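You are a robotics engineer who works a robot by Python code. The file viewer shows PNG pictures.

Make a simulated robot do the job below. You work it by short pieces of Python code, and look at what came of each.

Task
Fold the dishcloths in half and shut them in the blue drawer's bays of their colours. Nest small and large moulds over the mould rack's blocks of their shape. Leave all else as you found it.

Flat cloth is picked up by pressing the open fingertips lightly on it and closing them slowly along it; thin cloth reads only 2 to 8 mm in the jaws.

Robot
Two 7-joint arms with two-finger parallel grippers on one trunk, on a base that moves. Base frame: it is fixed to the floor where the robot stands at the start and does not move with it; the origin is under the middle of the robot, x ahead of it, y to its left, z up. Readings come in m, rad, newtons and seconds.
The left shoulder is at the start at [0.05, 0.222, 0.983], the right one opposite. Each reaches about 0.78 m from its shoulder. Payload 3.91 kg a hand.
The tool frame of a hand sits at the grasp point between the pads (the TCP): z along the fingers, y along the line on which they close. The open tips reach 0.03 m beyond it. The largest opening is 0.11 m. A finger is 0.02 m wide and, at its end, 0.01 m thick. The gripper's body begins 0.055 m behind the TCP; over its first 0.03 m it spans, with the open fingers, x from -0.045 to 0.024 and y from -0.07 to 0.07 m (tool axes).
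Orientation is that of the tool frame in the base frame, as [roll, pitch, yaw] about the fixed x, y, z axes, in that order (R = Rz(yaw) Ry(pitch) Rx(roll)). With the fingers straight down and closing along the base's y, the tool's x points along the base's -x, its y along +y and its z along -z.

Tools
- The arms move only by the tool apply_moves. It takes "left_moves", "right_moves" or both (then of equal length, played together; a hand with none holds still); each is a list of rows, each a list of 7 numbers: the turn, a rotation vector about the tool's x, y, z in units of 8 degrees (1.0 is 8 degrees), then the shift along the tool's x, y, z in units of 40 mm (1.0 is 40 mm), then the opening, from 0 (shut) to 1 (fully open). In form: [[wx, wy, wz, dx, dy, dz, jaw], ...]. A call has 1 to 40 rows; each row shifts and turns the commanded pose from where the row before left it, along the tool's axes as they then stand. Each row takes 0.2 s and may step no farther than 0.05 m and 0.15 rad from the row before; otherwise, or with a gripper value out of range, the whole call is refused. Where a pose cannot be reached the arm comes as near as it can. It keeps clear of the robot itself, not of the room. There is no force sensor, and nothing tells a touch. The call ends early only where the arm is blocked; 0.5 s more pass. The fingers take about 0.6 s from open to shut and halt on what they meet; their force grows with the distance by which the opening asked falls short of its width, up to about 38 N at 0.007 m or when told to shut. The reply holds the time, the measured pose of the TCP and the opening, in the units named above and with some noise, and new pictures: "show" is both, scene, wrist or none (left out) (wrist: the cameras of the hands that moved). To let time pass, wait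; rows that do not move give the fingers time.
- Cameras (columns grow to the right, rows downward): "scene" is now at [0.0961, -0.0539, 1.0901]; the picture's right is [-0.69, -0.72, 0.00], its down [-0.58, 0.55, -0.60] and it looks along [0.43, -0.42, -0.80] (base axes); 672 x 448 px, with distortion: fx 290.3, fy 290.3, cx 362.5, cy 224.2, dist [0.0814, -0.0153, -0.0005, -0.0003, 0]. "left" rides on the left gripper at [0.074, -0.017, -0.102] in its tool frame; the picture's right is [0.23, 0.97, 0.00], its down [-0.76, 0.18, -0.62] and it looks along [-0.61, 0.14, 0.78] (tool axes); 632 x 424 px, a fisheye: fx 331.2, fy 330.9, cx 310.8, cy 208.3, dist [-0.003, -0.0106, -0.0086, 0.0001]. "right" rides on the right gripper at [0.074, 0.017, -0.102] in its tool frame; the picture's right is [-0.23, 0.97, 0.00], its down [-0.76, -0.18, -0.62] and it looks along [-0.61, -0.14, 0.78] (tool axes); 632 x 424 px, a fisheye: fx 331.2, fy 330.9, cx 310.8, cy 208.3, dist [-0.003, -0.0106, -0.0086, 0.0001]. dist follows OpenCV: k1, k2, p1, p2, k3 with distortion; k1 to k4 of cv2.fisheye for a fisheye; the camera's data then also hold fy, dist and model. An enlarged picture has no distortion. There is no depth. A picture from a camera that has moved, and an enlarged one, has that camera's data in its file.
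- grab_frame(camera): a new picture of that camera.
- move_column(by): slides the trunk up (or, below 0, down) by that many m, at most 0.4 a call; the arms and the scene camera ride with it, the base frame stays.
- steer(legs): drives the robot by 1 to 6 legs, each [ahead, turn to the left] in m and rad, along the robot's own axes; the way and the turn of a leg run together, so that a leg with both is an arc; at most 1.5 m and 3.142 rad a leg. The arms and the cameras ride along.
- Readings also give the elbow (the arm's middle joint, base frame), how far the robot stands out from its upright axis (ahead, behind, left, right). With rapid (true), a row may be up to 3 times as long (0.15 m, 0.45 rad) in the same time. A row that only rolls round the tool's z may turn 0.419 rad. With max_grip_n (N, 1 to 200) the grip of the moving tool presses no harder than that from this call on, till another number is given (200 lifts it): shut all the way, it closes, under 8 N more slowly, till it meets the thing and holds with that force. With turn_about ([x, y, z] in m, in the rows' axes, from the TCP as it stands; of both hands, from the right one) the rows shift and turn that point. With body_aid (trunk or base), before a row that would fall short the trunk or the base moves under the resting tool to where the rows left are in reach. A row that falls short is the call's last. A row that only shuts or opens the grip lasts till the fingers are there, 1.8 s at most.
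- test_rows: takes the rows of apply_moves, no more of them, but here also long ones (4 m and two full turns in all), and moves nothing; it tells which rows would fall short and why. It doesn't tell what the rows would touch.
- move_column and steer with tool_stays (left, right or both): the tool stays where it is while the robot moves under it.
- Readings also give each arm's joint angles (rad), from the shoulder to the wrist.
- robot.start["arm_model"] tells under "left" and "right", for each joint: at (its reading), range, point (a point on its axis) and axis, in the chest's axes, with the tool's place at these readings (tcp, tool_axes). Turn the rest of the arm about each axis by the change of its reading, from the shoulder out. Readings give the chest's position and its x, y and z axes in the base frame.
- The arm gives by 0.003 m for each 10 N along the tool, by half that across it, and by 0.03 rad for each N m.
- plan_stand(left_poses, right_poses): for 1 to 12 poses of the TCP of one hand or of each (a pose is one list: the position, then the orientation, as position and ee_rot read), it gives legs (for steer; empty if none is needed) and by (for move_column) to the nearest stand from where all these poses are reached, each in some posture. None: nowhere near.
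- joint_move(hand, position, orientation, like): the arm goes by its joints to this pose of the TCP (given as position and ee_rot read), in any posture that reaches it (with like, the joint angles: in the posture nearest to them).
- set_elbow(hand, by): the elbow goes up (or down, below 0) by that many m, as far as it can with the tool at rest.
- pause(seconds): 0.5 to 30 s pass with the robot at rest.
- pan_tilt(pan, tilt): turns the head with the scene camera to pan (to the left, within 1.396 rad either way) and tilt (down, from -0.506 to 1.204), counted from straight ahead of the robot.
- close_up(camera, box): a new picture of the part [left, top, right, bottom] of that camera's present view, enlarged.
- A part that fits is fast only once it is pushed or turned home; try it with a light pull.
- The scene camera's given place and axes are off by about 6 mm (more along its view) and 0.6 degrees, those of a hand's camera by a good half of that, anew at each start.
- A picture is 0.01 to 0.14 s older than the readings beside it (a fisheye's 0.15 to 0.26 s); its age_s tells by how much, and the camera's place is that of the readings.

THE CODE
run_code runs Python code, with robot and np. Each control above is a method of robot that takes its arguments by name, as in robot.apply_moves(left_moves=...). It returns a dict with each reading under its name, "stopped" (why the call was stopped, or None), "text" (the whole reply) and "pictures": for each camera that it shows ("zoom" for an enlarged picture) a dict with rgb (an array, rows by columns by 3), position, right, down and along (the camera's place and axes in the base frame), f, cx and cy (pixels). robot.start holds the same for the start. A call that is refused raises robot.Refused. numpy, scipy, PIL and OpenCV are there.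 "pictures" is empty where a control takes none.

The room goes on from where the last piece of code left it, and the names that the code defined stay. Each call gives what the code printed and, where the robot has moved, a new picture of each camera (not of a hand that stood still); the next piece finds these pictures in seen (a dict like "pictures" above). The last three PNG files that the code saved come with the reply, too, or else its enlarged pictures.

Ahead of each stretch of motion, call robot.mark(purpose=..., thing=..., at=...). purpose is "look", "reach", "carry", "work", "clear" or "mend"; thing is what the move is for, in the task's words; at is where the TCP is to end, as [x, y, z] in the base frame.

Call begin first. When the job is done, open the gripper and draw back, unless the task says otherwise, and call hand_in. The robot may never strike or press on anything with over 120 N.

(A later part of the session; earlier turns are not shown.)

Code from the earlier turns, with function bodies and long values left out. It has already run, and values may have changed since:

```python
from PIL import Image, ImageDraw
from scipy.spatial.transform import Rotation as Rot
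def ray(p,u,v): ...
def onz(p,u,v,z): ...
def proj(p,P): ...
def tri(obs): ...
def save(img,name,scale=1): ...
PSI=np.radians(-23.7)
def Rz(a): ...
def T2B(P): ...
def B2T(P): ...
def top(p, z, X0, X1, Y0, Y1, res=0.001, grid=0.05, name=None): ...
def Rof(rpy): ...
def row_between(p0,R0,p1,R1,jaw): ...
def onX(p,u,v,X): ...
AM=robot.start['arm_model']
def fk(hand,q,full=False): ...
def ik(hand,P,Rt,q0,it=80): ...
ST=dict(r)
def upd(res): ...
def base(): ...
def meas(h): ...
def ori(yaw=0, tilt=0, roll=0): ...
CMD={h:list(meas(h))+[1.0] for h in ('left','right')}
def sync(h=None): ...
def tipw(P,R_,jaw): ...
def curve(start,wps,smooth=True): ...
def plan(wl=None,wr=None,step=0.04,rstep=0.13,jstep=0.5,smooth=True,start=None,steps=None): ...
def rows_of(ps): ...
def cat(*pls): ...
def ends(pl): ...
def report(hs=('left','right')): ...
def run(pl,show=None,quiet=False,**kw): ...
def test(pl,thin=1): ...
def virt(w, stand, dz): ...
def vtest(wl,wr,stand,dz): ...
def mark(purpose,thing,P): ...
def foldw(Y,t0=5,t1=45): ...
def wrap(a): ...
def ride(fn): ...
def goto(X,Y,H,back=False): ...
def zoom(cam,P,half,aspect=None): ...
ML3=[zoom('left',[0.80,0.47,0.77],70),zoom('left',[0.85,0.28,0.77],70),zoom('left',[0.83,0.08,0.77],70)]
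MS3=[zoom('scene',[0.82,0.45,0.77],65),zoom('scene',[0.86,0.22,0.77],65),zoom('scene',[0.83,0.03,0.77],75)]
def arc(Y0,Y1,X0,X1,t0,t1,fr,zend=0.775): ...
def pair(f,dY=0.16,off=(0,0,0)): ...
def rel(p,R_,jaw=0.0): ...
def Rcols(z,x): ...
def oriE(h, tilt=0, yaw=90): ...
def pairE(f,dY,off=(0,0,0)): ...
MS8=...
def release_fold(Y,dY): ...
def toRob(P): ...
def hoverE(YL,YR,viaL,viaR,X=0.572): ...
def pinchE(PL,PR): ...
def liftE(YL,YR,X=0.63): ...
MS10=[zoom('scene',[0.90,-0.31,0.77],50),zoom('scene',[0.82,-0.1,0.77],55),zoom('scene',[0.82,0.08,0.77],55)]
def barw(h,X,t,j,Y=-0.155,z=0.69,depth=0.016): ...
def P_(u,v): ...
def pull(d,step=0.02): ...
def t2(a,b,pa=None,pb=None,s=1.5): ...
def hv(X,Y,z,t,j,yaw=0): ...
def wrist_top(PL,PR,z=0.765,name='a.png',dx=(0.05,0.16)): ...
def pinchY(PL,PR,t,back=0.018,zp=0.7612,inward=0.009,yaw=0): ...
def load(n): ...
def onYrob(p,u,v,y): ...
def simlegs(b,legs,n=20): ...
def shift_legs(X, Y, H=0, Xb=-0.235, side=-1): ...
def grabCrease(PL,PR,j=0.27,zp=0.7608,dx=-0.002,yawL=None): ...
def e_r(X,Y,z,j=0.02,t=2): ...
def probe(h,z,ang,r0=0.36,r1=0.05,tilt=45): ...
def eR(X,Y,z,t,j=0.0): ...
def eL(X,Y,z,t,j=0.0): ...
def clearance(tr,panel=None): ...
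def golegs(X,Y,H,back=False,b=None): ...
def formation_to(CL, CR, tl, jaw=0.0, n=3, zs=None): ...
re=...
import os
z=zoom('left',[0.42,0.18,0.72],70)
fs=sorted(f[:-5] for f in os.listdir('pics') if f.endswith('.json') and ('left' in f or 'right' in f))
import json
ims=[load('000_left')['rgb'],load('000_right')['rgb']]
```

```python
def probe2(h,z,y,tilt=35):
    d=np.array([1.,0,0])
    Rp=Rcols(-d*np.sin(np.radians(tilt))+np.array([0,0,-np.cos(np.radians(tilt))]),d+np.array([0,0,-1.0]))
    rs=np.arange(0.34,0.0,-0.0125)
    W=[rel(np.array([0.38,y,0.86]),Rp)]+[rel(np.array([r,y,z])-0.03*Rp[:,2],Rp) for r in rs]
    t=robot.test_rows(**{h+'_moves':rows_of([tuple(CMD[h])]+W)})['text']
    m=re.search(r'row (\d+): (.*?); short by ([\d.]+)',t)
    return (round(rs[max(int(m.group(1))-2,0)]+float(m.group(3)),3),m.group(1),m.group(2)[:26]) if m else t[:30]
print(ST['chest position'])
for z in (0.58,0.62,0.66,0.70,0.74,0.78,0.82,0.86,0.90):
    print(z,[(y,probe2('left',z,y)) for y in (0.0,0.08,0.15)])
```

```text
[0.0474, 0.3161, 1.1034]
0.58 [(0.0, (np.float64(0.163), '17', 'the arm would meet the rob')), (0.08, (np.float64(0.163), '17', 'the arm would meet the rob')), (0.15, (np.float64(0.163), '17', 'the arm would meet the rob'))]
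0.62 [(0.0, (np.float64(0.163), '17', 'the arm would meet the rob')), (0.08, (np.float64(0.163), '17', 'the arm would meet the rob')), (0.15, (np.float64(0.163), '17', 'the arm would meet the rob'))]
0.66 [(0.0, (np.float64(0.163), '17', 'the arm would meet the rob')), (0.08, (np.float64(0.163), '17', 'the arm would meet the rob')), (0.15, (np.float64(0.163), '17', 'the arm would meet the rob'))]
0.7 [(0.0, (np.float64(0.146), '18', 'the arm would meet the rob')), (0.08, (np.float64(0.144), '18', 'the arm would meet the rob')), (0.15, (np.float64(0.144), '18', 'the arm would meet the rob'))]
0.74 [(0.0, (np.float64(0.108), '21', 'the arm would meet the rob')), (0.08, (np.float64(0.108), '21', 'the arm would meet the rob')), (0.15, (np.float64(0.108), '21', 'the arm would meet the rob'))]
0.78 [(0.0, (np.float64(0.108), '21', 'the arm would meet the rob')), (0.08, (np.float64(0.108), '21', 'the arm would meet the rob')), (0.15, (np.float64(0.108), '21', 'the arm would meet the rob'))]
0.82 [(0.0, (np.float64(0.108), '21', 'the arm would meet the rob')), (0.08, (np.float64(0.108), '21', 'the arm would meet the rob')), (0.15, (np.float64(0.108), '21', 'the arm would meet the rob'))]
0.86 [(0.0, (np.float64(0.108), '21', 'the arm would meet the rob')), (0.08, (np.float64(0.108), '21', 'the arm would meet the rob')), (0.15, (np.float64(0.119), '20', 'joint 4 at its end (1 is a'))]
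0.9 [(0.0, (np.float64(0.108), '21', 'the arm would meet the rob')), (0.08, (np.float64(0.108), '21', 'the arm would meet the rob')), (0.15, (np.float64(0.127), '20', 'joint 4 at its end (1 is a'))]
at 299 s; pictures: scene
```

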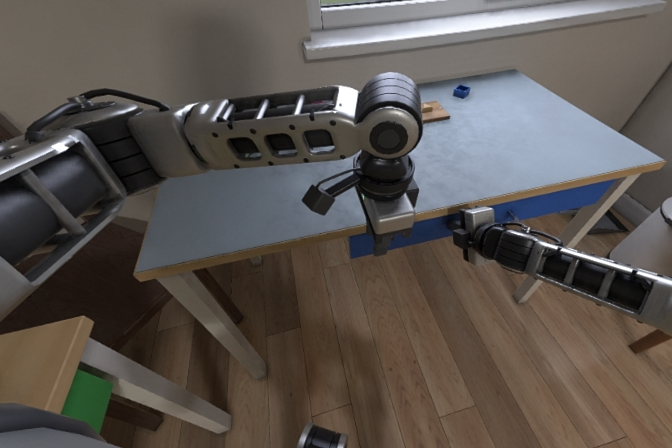

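```python
for n in ['ML3','MS3','MS8','MS10']:
    v=globals()[n]; print(n,type(v), v['rgb'].shape if isinstance(v,dict) else len(v), B2T(v['position']) if isinstance(v,dict) else '')
def cat_im(L): 
    h=max(x.shape[0] for x in L); return np.hstack([np.pad(x,((0,h-x.shape[0]),(0,0),(0,0))) for x in L])
save(cat_im([ML3['rgb'],MS3['rgb']]),'a.png'); save(cat_im([MS8['rgb'],MS10['rgb']]),'b.png')
```

```text
ML3 <class 'list'> 3 
MS3 <class 'list'> 3 
MS8 <class 'list'> 4 
MS10 <class 'list'> 3 
Traceback (most recent call last):
  File "code134", line 5, in <module>
    save(cat_im([ML3['rgb'],MS3['rgb']]),'a.png'); save(cat_im([MS8['rgb'],MS10['rgb']]),'b.png')
                 ~~~^^^^^^^
TypeError: list indices must be integers or slices, not str
at 299 s; pictures: none, as the robot has not moved
```

```python
def cat_im(L): 
    L=[x['rgb'] if isinstance(x,dict) else np.array(x) for x in L]
    h=max(x.shape[0] for x in L); return np.hstack([np.pad(x,((0,h-x.shape[0]),(0,0),(0,0))) for x in L])
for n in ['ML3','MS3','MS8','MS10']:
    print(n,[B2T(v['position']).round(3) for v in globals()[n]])
save(cat_im(ML3),'a.png'); save(np.vstack([cat_im(MS8[:2]),cat_im(MS8[2:])]),'b.png'); save(cat_im(MS10),'c.png')
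```

```text
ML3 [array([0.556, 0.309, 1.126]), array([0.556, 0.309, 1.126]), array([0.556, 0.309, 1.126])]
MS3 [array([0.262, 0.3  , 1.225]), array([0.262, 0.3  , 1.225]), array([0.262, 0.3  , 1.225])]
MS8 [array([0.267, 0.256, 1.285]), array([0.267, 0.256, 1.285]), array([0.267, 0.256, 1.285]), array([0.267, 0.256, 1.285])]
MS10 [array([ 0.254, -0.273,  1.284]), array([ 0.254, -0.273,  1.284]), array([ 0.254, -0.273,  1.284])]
at 299 s; pictures: a.png, b.png
```

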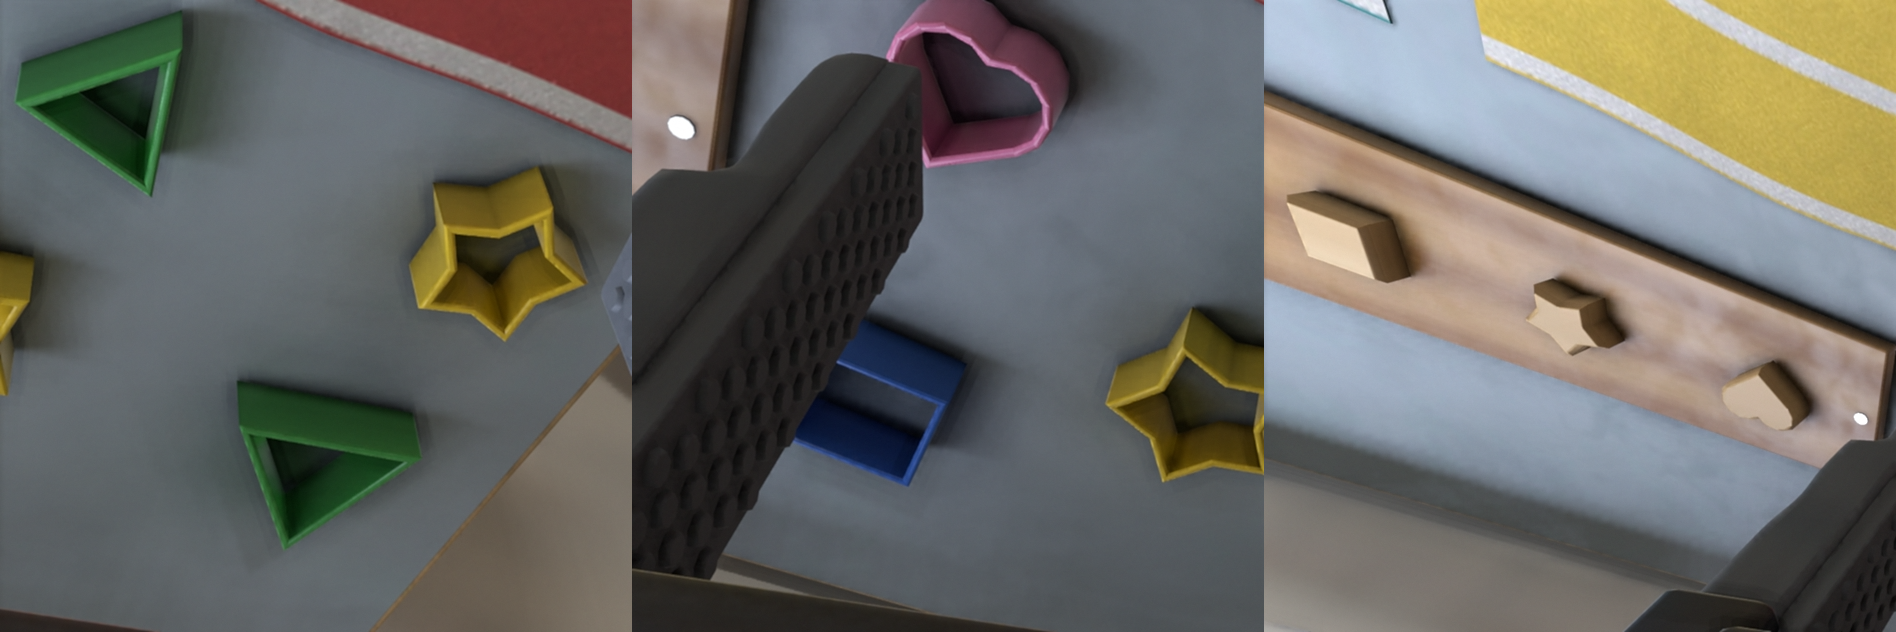

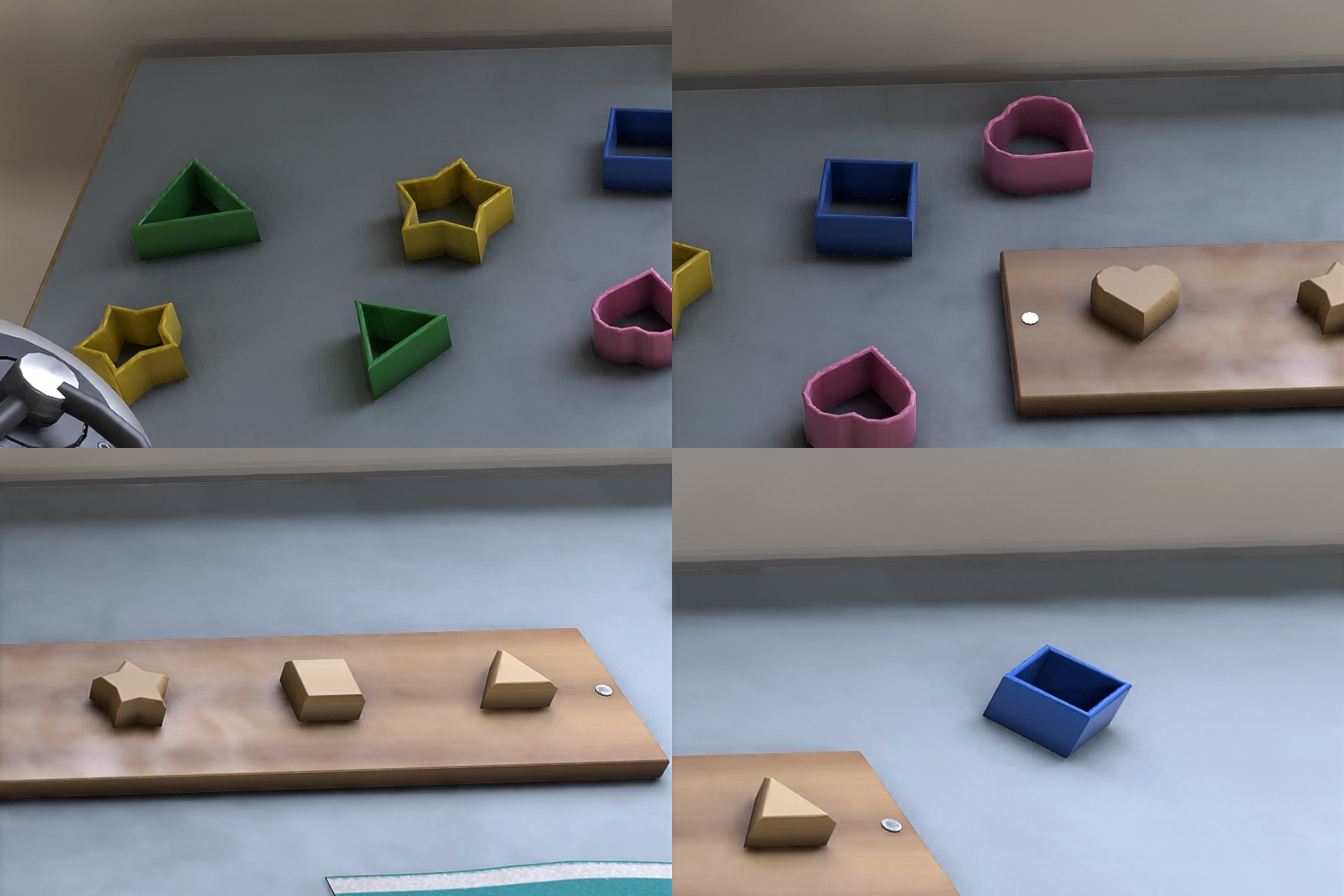

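```python
top(MS8[0],0.79,0.70,0.93,0.29,0.57,0.0003,0.02,'a.png')
top(MS8[1],0.79,0.72,1.0,0.06,0.32,0.0003,0.02,'b.png')
save(cat_im([top(MS8[2],0.79,0.76,0.94,-0.22,0.08,0.0003,0.02),top(MS8[3],0.79,0.76,0.94,-0.36,-0.24,0.0003,0.02)]),'c.png')
```

```text
at 299 s; pictures: a.png, b.png, c.png
```

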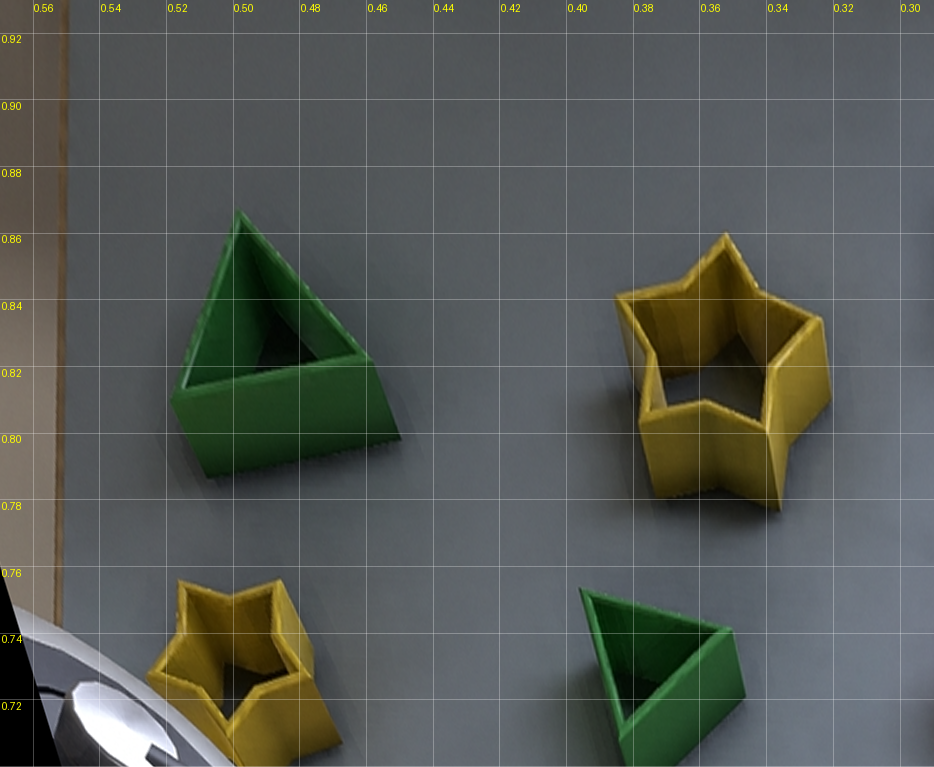

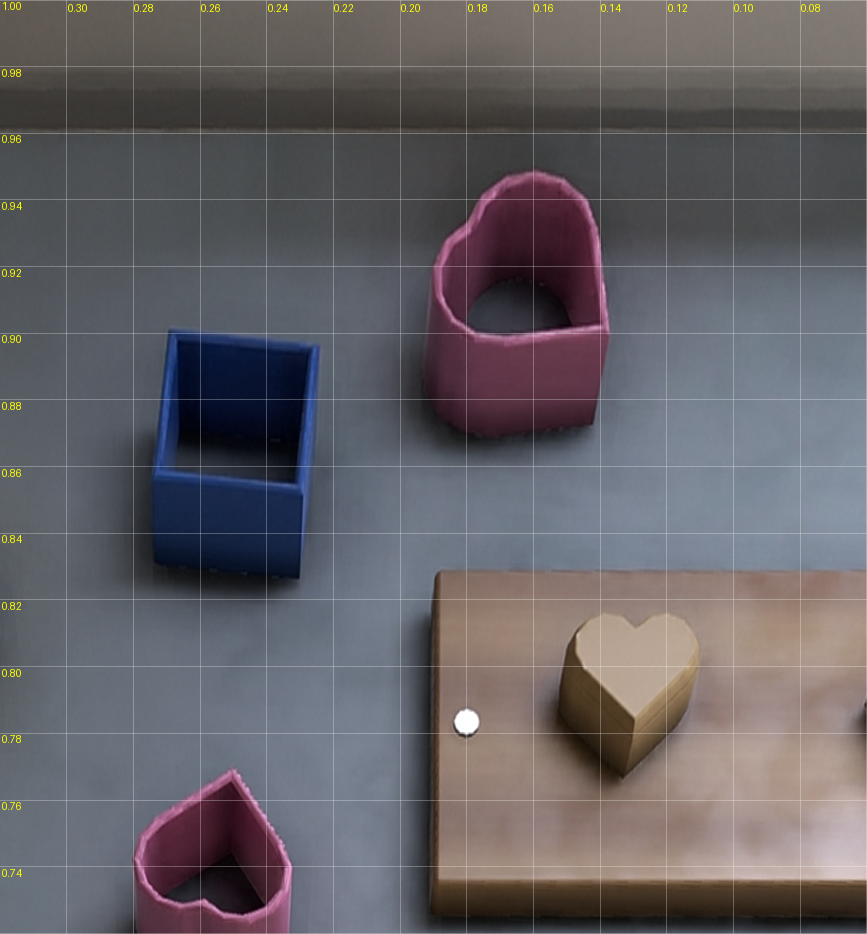

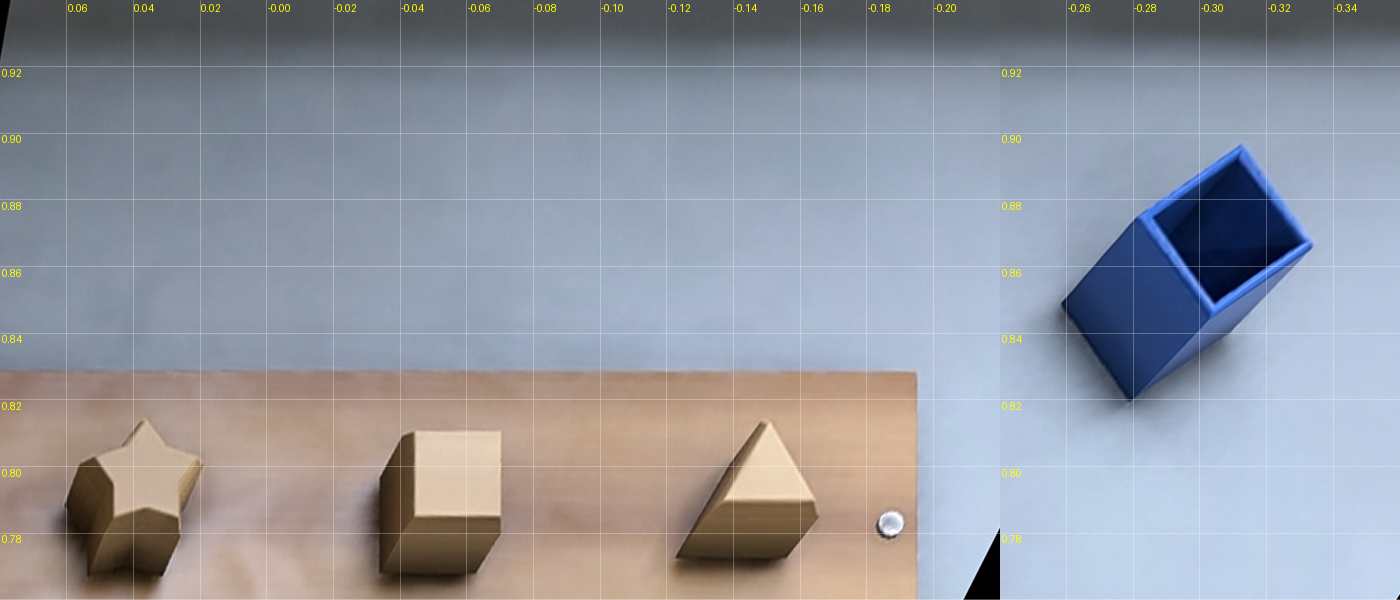

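```python
def oriM(phi,t): return ori(phi+180,-t)
def mw(X,Y,z,phi,t,j=0.0): return tipw([X,Y,z],oriM(phi,t),j)
print(np.round(AM['left']['range'],2)); print(np.round(AM['left']['point'],3)); print(np.round(AM['left']['tcp'],3))
def reachd(h,st,cz,w):
    s=1 if h=='left' else -1
    sh=np.array([st[0],st[1],cz])+Rz(np.radians(st[2]))@np.array([0.05,s*0.222,0])
    return np.linalg.norm(w[0]-0.19*w[1][:,2]-sh)
J={'sq_s':('right',(0.878,-0.31,34),(0.80,-0.057,0)),'sq_l':('left',(0.885,0.25,-6),(0.80,-0.057,0)),
 'tr_s':('left',(0.742,0.38,14),(0.80,-0.15,-30)),'tr_l':('left',(0.84,0.495,-20),(0.80,-0.15,-30)),
 'st_s':('left',(0.742,0.503,52),(0.80,0.037,18)),'st_l':('left',(0.835,0.357,12),(0.80,0.037,18)),
 'h_s':('left',(0.75,0.257,122),(0.80,0.13,-45)),'h_l':('left',(0.93,0.163,10),(0.80,0.13,-46))}
for st in [(0.21,-0.03,0),(0.25,-0.03,0),(0.25,0.02,0)]:
    print(st)
    for k,(h,a,b_) in J.items():
        print(' ',k,[(t,round(reachd(h,st,1.0,mw(a[0],a[1],0.767,a[2],t)),3),round(reachd(h,st,1.0,mw(b_[0],b_[1],0.78,b_[2],t)),3)) for t in (0,15,25,35)])
```

```text
[[-1.15  2.97]
 [-0.4   2.57]
 [-2.57  2.57]
 [ 0.03  2.51]
 [-2.86  2.86]
 [-2.01  2.01]
 [-3.    3.  ]]
[[ 0.05   0.158  0.   ]
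 [ 0.05   0.222  0.   ]
 [ 0.139  0.219 -0.005]
 [ 0.347  0.195 -0.006]
 [ 0.405  0.129  0.028]
 [ 0.49  -0.026  0.111]
 [ 0.49  -0.026  0.056]]
[ 0.49  -0.026 -0.079]
(0.21, -0.03, 0)
  sq_s [(0, np.float64(0.621), np.float64(0.574)), (15, np.float64(0.578), np.float64(0.521)), (25, np.float64(0.553), np.float64(0.488)), (35, np.float64(0.532), np.float64(0.459))]
  sq_l [(0, np.float64(0.628), np.float64(0.595)), (15, np.float64(0.572), np.float64(0.544)), (25, np.float64(0.538), np.float64(0.512)), (35, np.float64(0.507), np.float64(0.485))]
  tr_s [(0, np.float64(0.518), np.float64(0.639)), (15, np.float64(0.461), np.float64(0.582)), (25, np.float64(0.427), np.float64(0.547)), (35, np.float64(0.396), np.float64(0.515))]
  tr_l [(0, np.float64(0.655), np.float64(0.639)), (15, np.float64(0.618), np.float64(0.582)), (25, np.float64(0.597), np.float64(0.547)), (35, np.float64(0.579), np.float64(0.515))]
  st_s [(0, np.float64(0.574), np.float64(0.562)), (15, np.float64(0.521), np.float64(0.516)), (25, np.float64(0.488), np.float64(0.488)), (35, np.float64(0.459), np.float64(0.464))]
  st_l [(0, np.float64(0.598), np.float64(0.562)), (15, np.float64(0.542), np.float64(0.516)), (25, np.float64(0.507), np.float64(0.488)), (35, np.float64(0.475), np.float64(0.464))]
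  h_s [(0, np.float64(0.494), np.float64(0.544)), (15, np.float64(0.521), np.float64(0.5)), (25, np.float64(0.54), np.float64(0.475)), (35, np.float64(0.561), np.float64(0.453))]
  h_l [(0, np.float64(0.671), np.float64(0.544)), (15, np.float64(0.615), np.float64(0.501)), (25, np.float64(0.581), np.float64(0.476)), (35, np.float64(0.551), np.float64(0.455))]
(0.25, -0.03, 0)
  sq_s [(0, np.float64(0.581), np.float64(0.537)), (15, np.float64(0.539), np.float64(0.484)), (25, np.float64(0.514), np.float64(0.452)), (35, np.float64(0.493), np.float64(0.423))]
  sq_l [(0, np.float64(0.588), np.float64(0.559)), (15, np.float64(0.533), np.float64(0.508)), (25, np.float64(0.498), np.float64(0.478)), (35, np.float64(0.468), np.float64(0.451))]
  tr_s [(0, np.float64(0.48), np.float64(0.606)), (15, np.float64(0.425), np.float64(0.549)), (25, np.float64(0.39), np.float64(0.514)), (35, np.float64(0.36), np.float64(0.482))]
  tr_l [(0, np.float64(0.619), np.float64(0.606)), (15, np.float64(0.584), np.float64(0.549)), (25, np.float64(0.564), np.float64(0.514)), (35, np.float64(0.548), np.float64(0.482))]
  st_s [(0, np.float64(0.541), np.float64(0.523)), (15, np.float64(0.487), np.float64(0.478)), (25, np.float64(0.454), np.float64(0.451)), (35, np.float64(0.425), np.float64(0.428))]
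  st_l [(0, np.float64(0.56), np.float64(0.523)), (15, np.float64(0.504), np.float64(0.478)), (25, np.float64(0.469), np.float64(0.451)), (35, np.float64(0.438), np.float64(0.428))]
  h_s [(0, np.float64(0.455), np.float64(0.504)), (15, np.float64(0.481), np.float64(0.46)), (25, np.float64(0.501), np.float64(0.435)), (35, np.float64(0.521), np.float64(0.414))]
  h_l [(0, np.float64(0.631), np.float64(0.504)), (15, np.float64(0.576), np.float64(0.461)), (25, np.float64(0.541), np.float64(0.436)), (35, np.float64(0.511), np.float64(0.415))]
(0.25, 0.02, 0)
  sq_s [(0, np.float64(0.588), np.float64(0.521)), (15, np.float64(0.549), np.float64(0.466)), (25, np.float64(0.527), np.float64(0.433)), (35, np.float64(0.509), np.float64(0.403))]
  sq_l [(0, np.float64(0.585), np.float64(0.583)), (15, np.float64(0.529), np.float64(0.535)), (25, np.float64(0.494), np.float64(0.505)), (35, np.float64(0.463), np.float64(0.48))]
  tr_s [(0, np.float64(0.463), np.float64(0.635)), (15, np.float64(0.407), np.float64(0.579)), (25, np.float64(0.372), np.float64(0.544)), (35, np.float64(0.341), np.float64(0.512))]
  tr_l [(0, np.float64(0.596), np.float64(0.635)), (15, np.float64(0.558), np.float64(0.579)), (25, np.float64(0.536), np.float64(0.544)), (35, np.float64(0.518), np.float64(0.512))]
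  st_s [(0, np.float64(0.513), np.float64(0.54)), (15, np.float64(0.461), np.float64(0.498)), (25, np.float64(0.429), np.float64(0.474)), (35, np.float64(0.402), np.float64(0.453))]
  st_l [(0, np.float64(0.547), np.float64(0.54)), (15, np.float64(0.491), np.float64(0.498)), (25, np.float64(0.455), np.float64(0.474)), (35, np.float64(0.424), np.float64(0.453))]
  h_s [(0, np.float64(0.45), np.float64(0.512)), (15, np.float64(0.482), np.float64(0.465)), (25, np.float64(0.504), np.float64(0.437)), (35, np.float64(0.528), np.float64(0.413))]
  h_l [(0, np.float64(0.635), np.float64(0.512)), (15, np.float64(0.581), np.float64(0.466)), (25, np.float64(0.548), np.float64(0.438)), (35, np.float64(0.518), np.float64(0.415))]
at 299 s; pictures: none, as the robot has not moved
```

```python
SM=(0.25,-0.03,0.0)
wl=[virt(mw(0.68,0.25,0.88,0,20,0.55),SM,0)]
wr=[eR(0.34,-0.06,0.735,50,0),virt(mw(0.68,-0.29,0.88,25,20,0.5),SM,0)]
wl=[ (CMD['left'][0].copy(),CMD['left'][1],CMD['left'][2]) ]+wl
pl=plan(wl,wr,steps=[0.03,0.045],rstep=0.14)
t=test(pl); print(t, wl[-1][0], wr[-1][0])
if 'every' in t:
    mark('clear','blue drawer',wr[-1][0]); run(pl)
    z=zoom('scene',[0.41,-0.15,0.70],150); save(z,'a.png',1.3)
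    mark('reach','small square mould',mw(0.878,-0.31,0.77,34,22)[0])
    res=ride(lambda:robot.move_column(by=-0.10,tool_stays='both')); print(ST['chest position'],ST['stands out']); report()
    for z in (0.50,0.54,0.58,0.60,0.62,0.64,0.66,0.70,0.74):
        print(z,[(y,probe2('left',z,y)) for y in (0.08,)])
```

```text
every row is in reach [0.4231 0.338  0.9082] [ 0.1496 -0.1326  0.9082]
["left joints allow a turn about the tool's z of: [0.698, -5.236]", "right joints allow a turn about the tool's z of: [5.585, -0.349]"]
rows 19 t 303.3
left tcp [0.4219 0.3378 0.9092] tip [0.4306 0.3325 0.881 ] err mm [-1.2 -0.2  1. ] rot deg [-0.2  0.3 -0.2] open 0.0602
right tcp [ 0.1492 -0.1332  0.9066] tip [ 0.1595 -0.1341  0.8784] err mm [-0.4 -0.6 -1.6] rot deg [-0.1 -0.1  0.2] open 0.0546
[0.0507, 0.314, 1.0057] [0.477, 0.293, 0.558, 0.562]
left tcp [0.422  0.3377 0.9097] tip [0.4307 0.3324 0.8815] err mm [0. 0. 0.] rot deg [0. 0. 0.] open 0.0602
right tcp [ 0.1487 -0.1326  0.907 ] tip [ 0.159  -0.1336  0.8788] err mm [0. 0. 0.] rot deg [0. 0. 0.] open 0.0546
0.5 [(0.08, (np.float64(0.217), '13', 'the arm would meet the rob'))]
0.54 [(0.08, (np.float64(0.218), '12', 'the arm would meet the rob'))]
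0.58 [(0.08, (np.float64(0.161), '17', 'the arm would meet the rob'))]
0.6 [(0.08, (np.float64(0.161), '17', 'the arm would meet the rob'))]
0.62 [(0.08, (np.float64(0.161), '17', 'the arm would meet the rob'))]
0.64 [(0.08, (np.float64(0.161), '17', 'the arm would meet the rob'))]
0.66 [(0.08, (np.float64(0.109), '21', 'the arm would meet the rob'))]
0.7 [(0.08, (np.float64(0.107), '21', 'the arm would meet the rob'))]
0.74 [(0.08, (np.float64(0.107), '21', 'the arm would meet the rob'))]
at 305 s; pictures: scene, right, left, a.png
```

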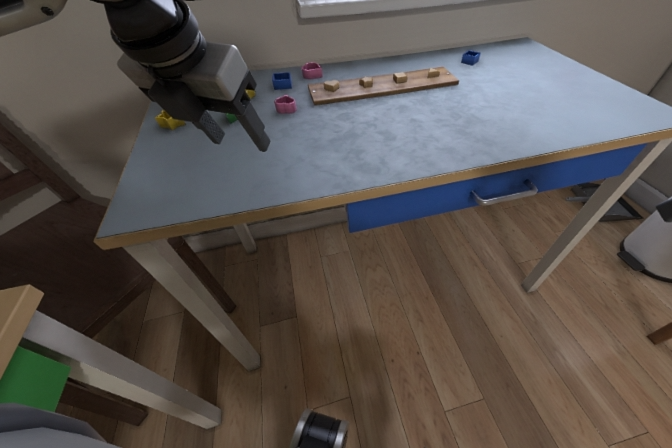

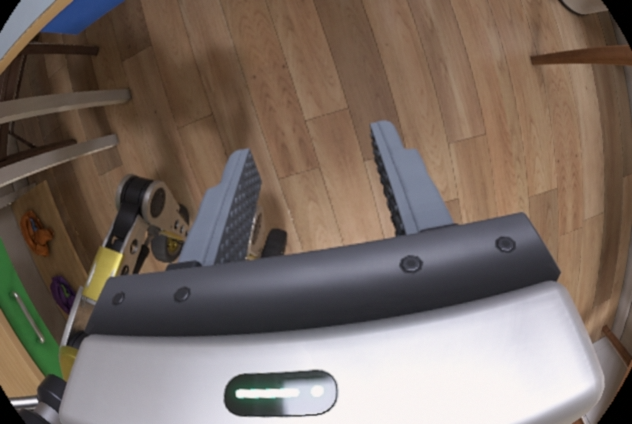

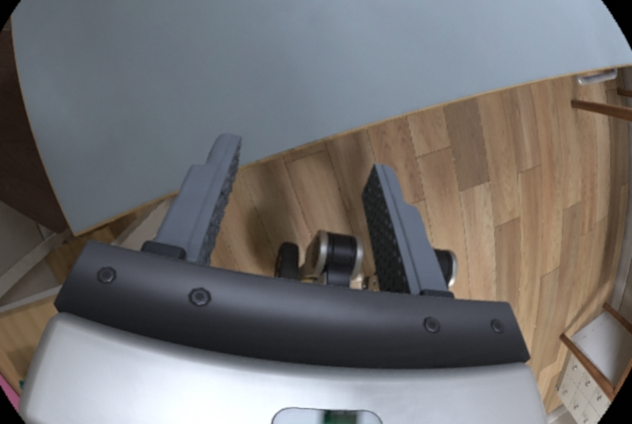

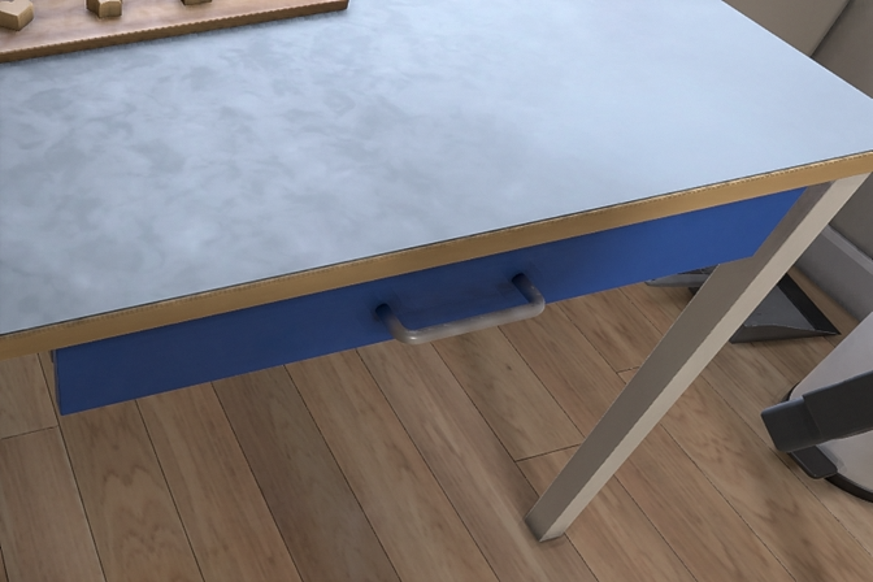

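```python
PANEL=0.427
legs=golegs(0.10,-0.015,0); print(legs,clearance(simlegs(base(),legs)))
res=ride(lambda:robot.steer(legs=legs)); b=base(); print(b)
p=res['pictures']['scene']
top(p,0.76,0.36,0.60,-0.4,0.4,0.0008,0.02,'a.png')
```

```text
[[0, -0.5330729533177851], [0.3697222996535113, 0], [0, 1.0614299205951288]] 0.075
[ 0.1005 -0.0151  1.4119]
at 312 s; pictures: scene, right, left, a.png
```

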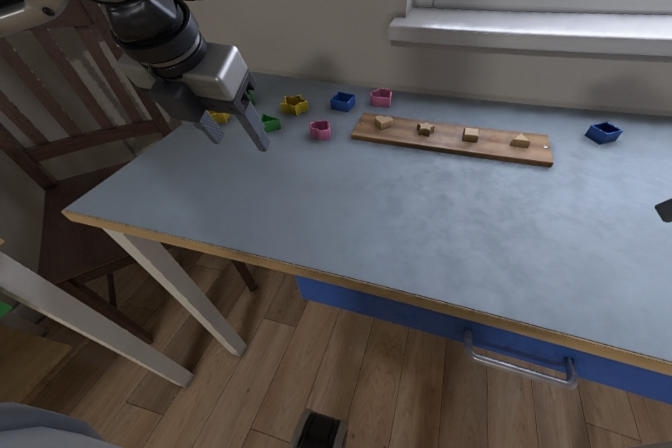

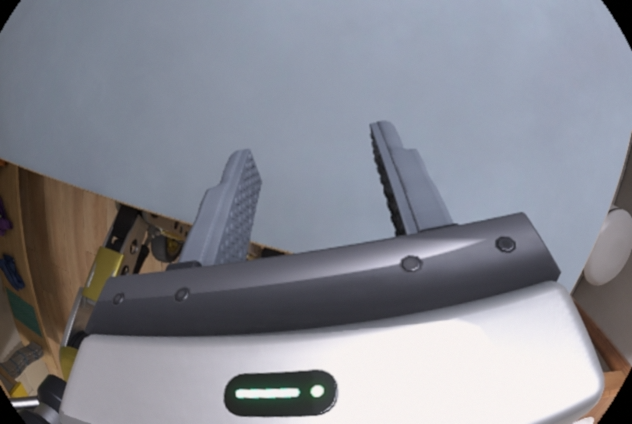

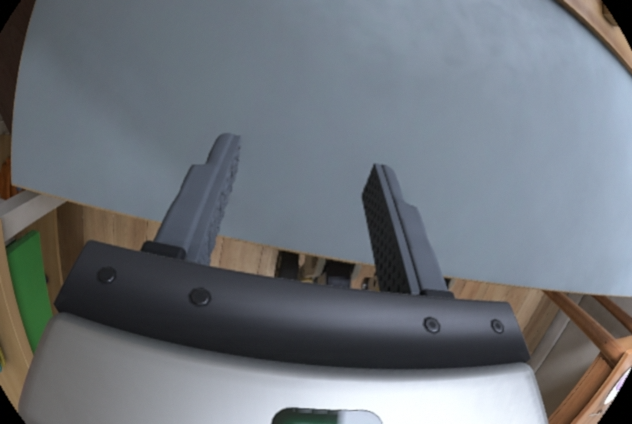

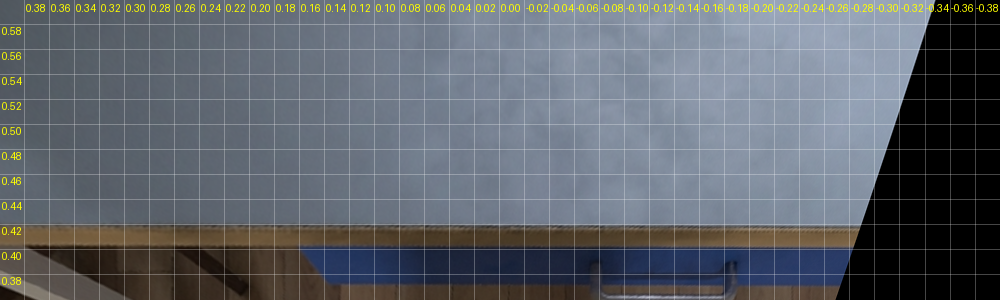

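```python
Zs=zoom('scene',[0.878,-0.31,0.775],45)
Zb=[zoom('scene',[0.80,y,0.78],56) for y in (0.085,-0.10)]
res=ride(lambda:robot.steer(legs=[[0.138,-0.02]])); b=base(); print(b,ST['chest position']); report()
Zc=[zoom('scene',[0.80,y,0.78],60) for y in (0.085,-0.10)]
save(cat_im([top(Zs,0.783,0.83,0.93,-0.36,-0.26,0.0002,0.01)]),'a.png')
save(cat_im([top(Zc[0],0.79,0.75,0.85,0.0,0.17,0.00025,0.01),top(Zc[1],0.79,0.75,0.85,-0.19,-0.02,0.00025,0.01)]),'b.png')
```

```text
[ 0.2383 -0.012  -0.2496] [0.214, -0.1066, 1.0059]
left tcp [0.6587 0.2668 0.9093] tip [0.6689 0.2668 0.8811] err mm [0. 0. 0.] rot deg [0. 0. 0.] open 0.0602
right tcp [ 0.6597 -0.2771  0.9062] tip [ 0.6691 -0.2728  0.878 ] err mm [0. 0. 0.] rot deg [0. 0. 0.] open 0.0546
at 313 s; pictures: scene, right, left, a.png, b.png
```

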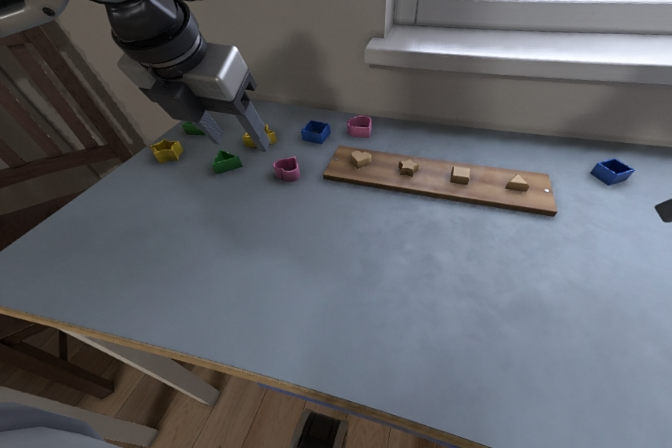

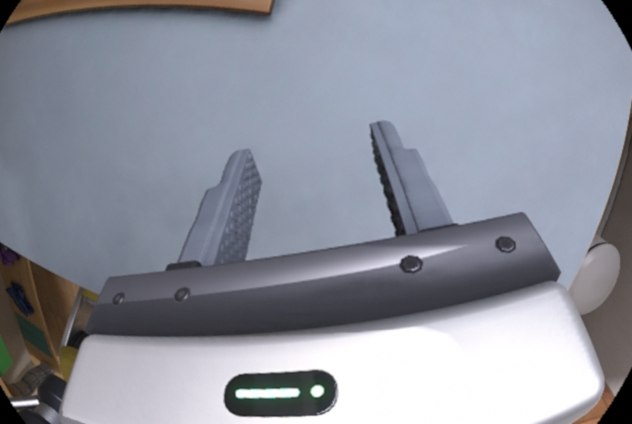

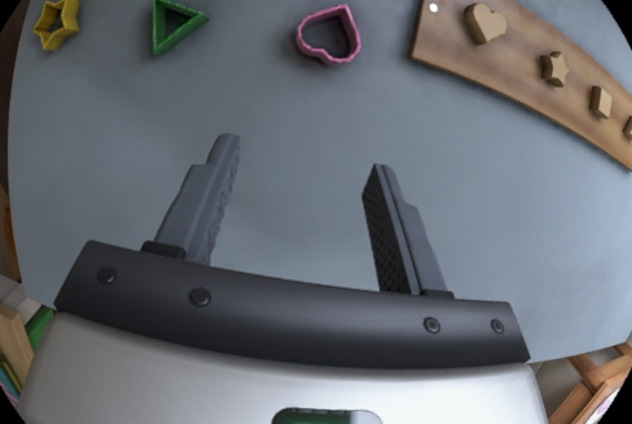

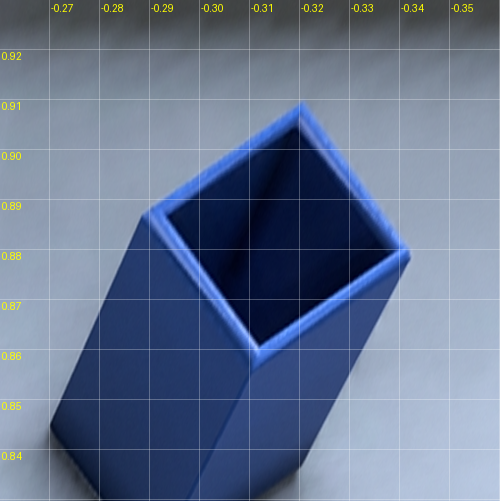

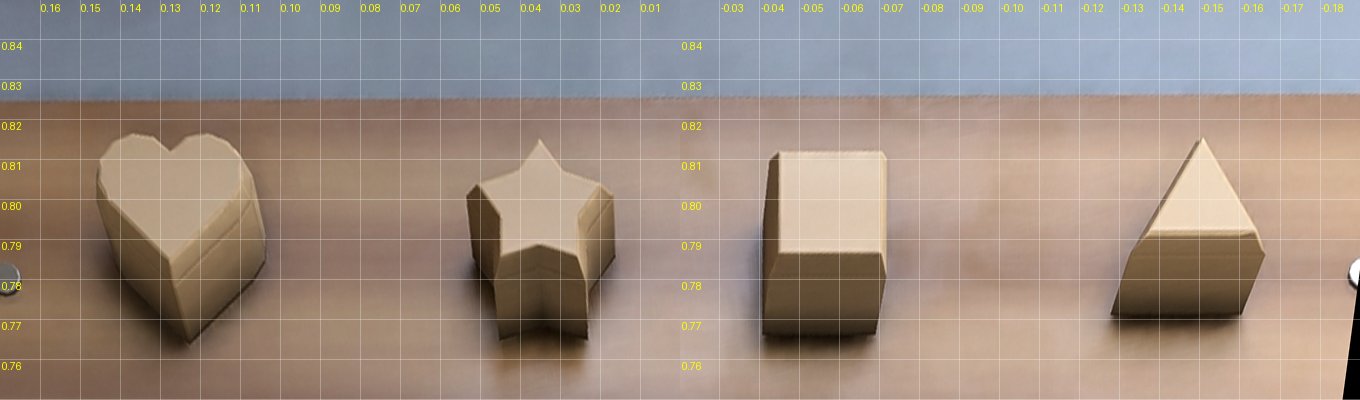

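```python
def toolP(h,q,pose=None):
    p,R_=pose or meas(h); return p+R_@np.array(q,float)
CAMP={'left':np.array([0.074,-0.017,-0.102]),'right':np.array([0.074,0.017,-0.102])}
def gz(h,box):
    r=upd(robot.close_up(camera=h,box=box)); z=r['pictures']['zoom']; return z,r
FT={}
ims=[]
for h in ('left','right'):
    z,r=gz(h,[200,70,420,290]); print(r['text'][:300]); 
    pose=meas(h); o=ST[h+'_opening']
    print(h,'cam in tool',pose[1].T@(B2T(z['position'])-pose[0]),z['f'],z['rgb'].shape)
    im=Image.fromarray(z['rgb']); d=ImageDraw.Draw(im)
    for sx in (-0.01,0.01):
        for sy in (-1,1):
            for zz in (0.03,0.0):
                u,v=proj(z,T2B(toolP(h,[sx,sy*o/2,zz],pose)))[0]; d.ellipse([u-2,v-2,u+2,v+2],fill=(255,0,0) if zz else (0,255,0))
    ims.append(np.array(im)); FT[h]=(z,pose,o)
save(np.hstack(ims),'a.png',1.2)
```

```text
2.59 times; it has an f, cx and cy of its own
left cam in tool [ 0.0748 -0.017  -0.1015] 857.9 (632, 632, 3)
2.59 times; it has an f, cx and cy of its own
right cam in tool [ 0.0739  0.0182 -0.1016] 857.9 (632, 632, 3)
at 313 s; pictures: a.png
```

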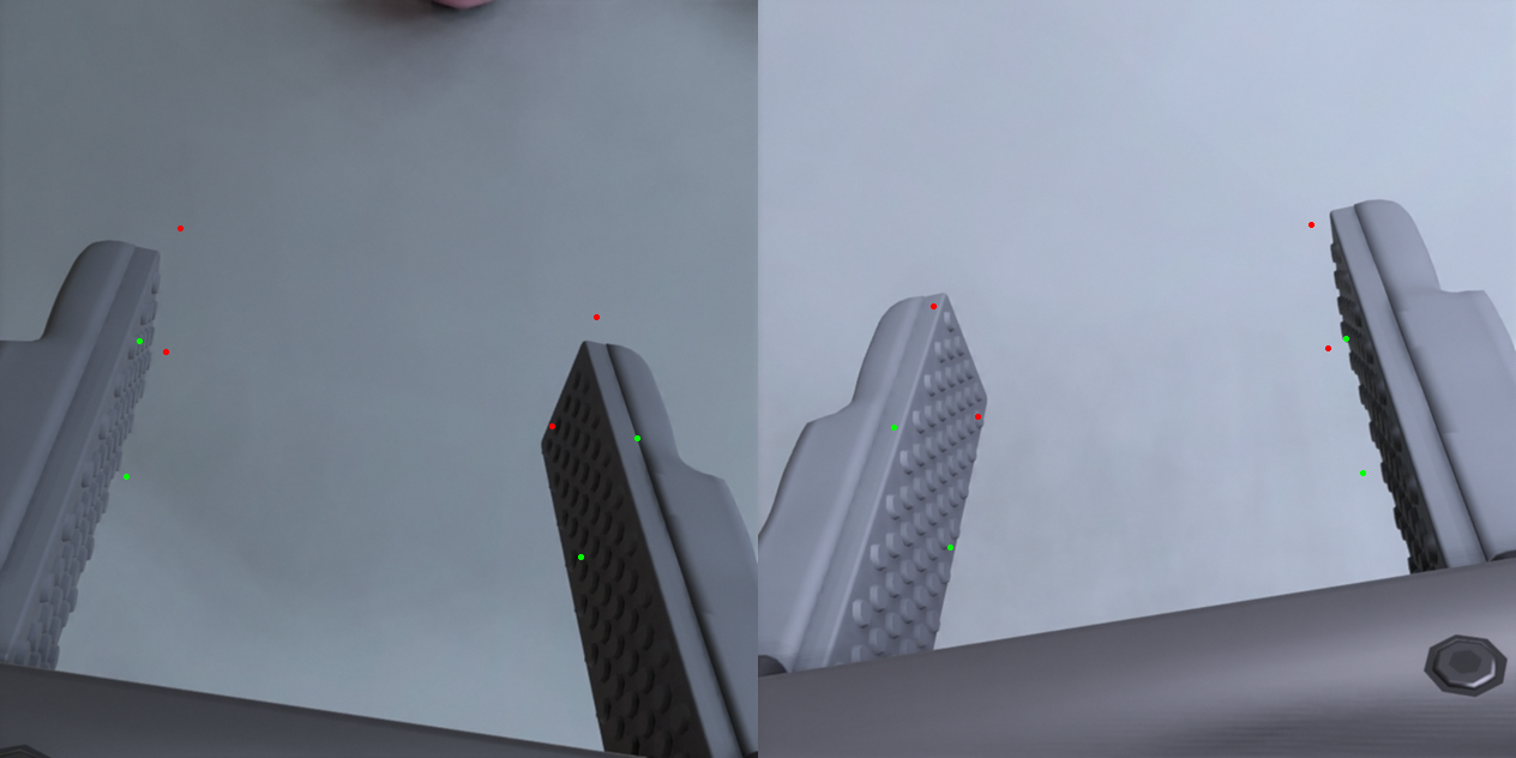

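```python
for i in range(4):
    r=robot.grab_frame(camera='left'); p=r['pictures']['left']; print([k for k in r.keys()],np.round(p['position'],5),np.round(p['along'],5))
    z=robot.close_up(camera='left',box=[200,70,420,290])['pictures']['zoom']; print('   z',np.round(z['position'],5),np.round(z['along'],5),np.round(z['right'],5))
print(robot.start['pictures']['left'].keys())
for h in ('left','right'):
    p=robot.start['pictures'][h]; R0=Rot.from_euler('xyz',robot.start[h+'_ee_rot']).as_matrix()
    print(h,R0.T@(np.array(p['position'])-robot.start[h+'_position']),R0.T@p['right'],R0.T@p['down'],R0.T@p['along'])
```

```text
['stopped', 'text', 'taken', 'pictures'] [ 0.7503 -0.0191  1.0301] [-0.3364 -0.0092 -0.9417]
   z [ 0.7503 -0.0191  1.0301] [-0.3364 -0.0092 -0.9417] [-0.1923 -0.9782  0.0783]
['stopped', 'text', 'taken', 'pictures'] [ 0.7503 -0.0191  1.0301] [-0.3364 -0.0092 -0.9417]
   z [ 0.7503 -0.0191  1.0301] [-0.3364 -0.0092 -0.9417] [-0.1923 -0.9782  0.0783]
['stopped', 'text', 'taken', 'pictures'] [ 0.7503 -0.0191  1.0301] [-0.3364 -0.0092 -0.9417]
   z [ 0.7503 -0.0191  1.0301] [-0.3364 -0.0092 -0.9417] [-0.1923 -0.9782  0.0783]
['stopped', 'text', 'taken', 'pictures'] [ 0.7503 -0.0191  1.0301] [-0.3364 -0.0092 -0.9417]
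   z [ 0.7503 -0.0191  1.0301] [-0.3364 -0.0092 -0.9417] [-0.1923 -0.9782  0.0783]
dict_keys(['position', 'right', 'down', 'along', 'f', 'cx', 'cy', 'fy', 'dist', 'model', 'age_s', 'rgb'])
left [ 0.0722 -0.0172 -0.1004] [ 0.2249  0.9744 -0.0008] [-0.7626  0.1755 -0.6226] [-0.6065  0.1407  0.7825]
right [ 0.0752  0.0159 -0.1027] [-0.2275  0.9739 -0.0018] [-0.7623 -0.1793 -0.6218] [-0.6059 -0.14    0.7831]
at 313 s; pictures: 752_zoom.png, 754_zoom.png, 756_zoom.png
```

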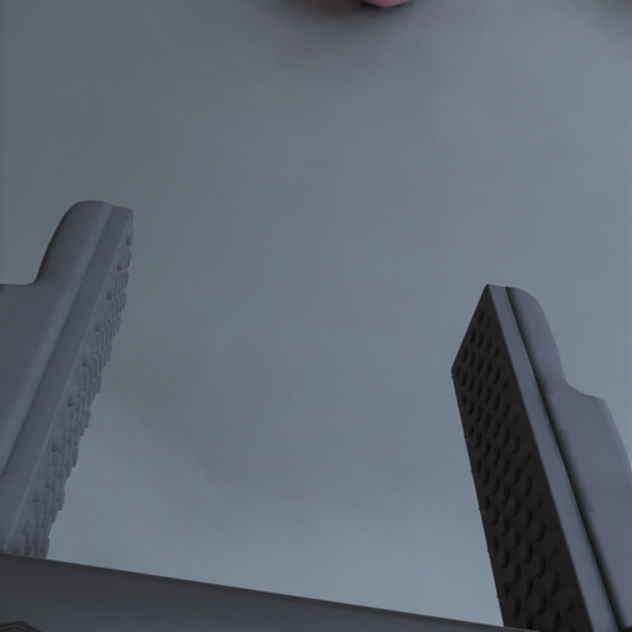

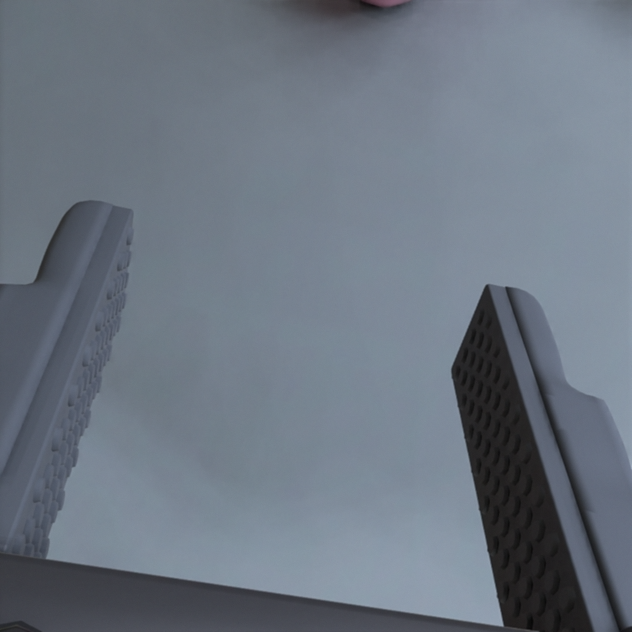

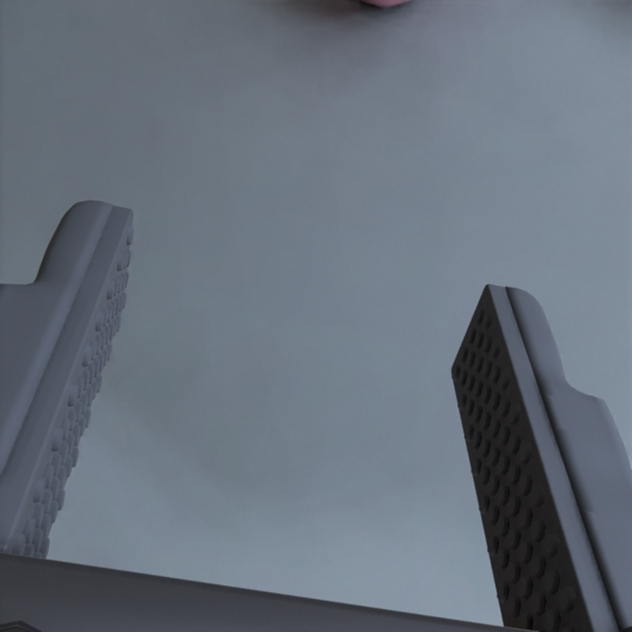

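```python
from scipy.optimize import least_squares, minimize
def mount(h):
    s=-1 if h=='left' else 1; a=np.radians(13)*s; pt=np.radians(38.5)
    rad=np.array([np.cos(a),np.sin(a),0]); right=np.array([-np.sin(a),np.cos(a),0]); along=-rad*np.sin(pt)+np.array([0,0,np.cos(pt)])
    return rad*0.076+np.array([0,0,-0.102]), np.stack([right,np.cross(along,right),along],1)
RB=Rz(-PSI) if abs(B2T([1,0,0])[1]-np.sin(-PSI))<1e-6 else None
print(RB is not None, B2T([0,0,0]))
def campose(p): return RB@np.array(p['position']), RB@np.stack([p['right'],p['down'],p['along']],1)
def tpose(h,p=None):
    p=p or robot.grab_frame(camera=h)['pictures'][h]
    c,Rc=campose(p); pm,Rm=mount(h); R_=Rot.from_matrix(Rc@Rm.T).as_matrix(); return c-R_@pm,R_
for h in ('left','right'):
    p,R_=tpose(h); m=meas(h); print(h,(p-m[0])*1000,np.degrees(Rot.from_matrix(R_@m[1].T).as_rotvec()))
CAL={'left':np.zeros(6),'right':np.zeros(6)}
def fix(h,pic,pose,cal=None):
    cal=CAL[h] if cal is None else cal; p,R_=pose; c,Rc=campose(pic)
    c2=c+R_@cal[:3]; Rc2=R_@Rot.from_rotvec(cal[3:]).as_matrix()@R_.T@Rc
    q=dict(pic); q['position']=RB.T@c2; Q=RB.T@Rc2; q['right'],q['down'],q['along']=Q[:,0],Q[:,1],Q[:,2]; q['pose']=pose
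    return q
OBS={'left':[(1,1,488,285),(-1,1,452,368),(1,-1,133,209)],'right':[(1,-1,155,244),(-1,-1,191,333),(1,1,477.5,175)]}
TP={h:tpose(h) for h in OBS}
def resid(x):
    r=[]
    for i,h in enumerate(('left','right')):
        cal=x[6*i:6*i+6]; q=fix(h,FT[h][0],TP[h],cal); o=FT[h][2]
        for sx,sy,u,v in OBS[h]:
            r+=list((proj(q,T2B(toolP(h,[sx*x[12],sy*(o/2+x[13]),0.03],TP[h])))[0]-[u,v])/1.5)
        r+=list(cal[:3]/0.0025)+list(cal[3:]/0.004)
    return np.array(r+[(x[13]-0.0005)/0.0005])
s=least_squares(resid,np.r_[np.zeros(12),0.01,0.0005],x_scale=0.001); x=s.x
print(np.round(x*1000,2),np.round(s.fun,1))
CAL={'left':x[:6].copy(),'right':x[6:12].copy()}
```

```text
True [0. 0. 0.]
left [ 1.009  -0.2188 -0.2371] [-0.0295 -0.0621  0.0885]
right [ 0.1849 -0.8101 -0.3583] [ 0.0274  0.139  -0.1211]
[ 3.21  1.73  2.31  0.2   1.06 -2.28 -1.74 -1.44 -1.19  0.31 -0.73  1.2   9.44  0.57] [-0.4 -1.   0.3  0.6  0.1  0.3  1.3  0.7  0.9  0.   0.3 -0.6  0.4  0.1 -0.6 -0.2  0.1  0.2 -0.7 -0.6 -0.5  0.1 -0.2  0.3  0.1]
at 313 s; pictures: none, as the robot has not moved
```

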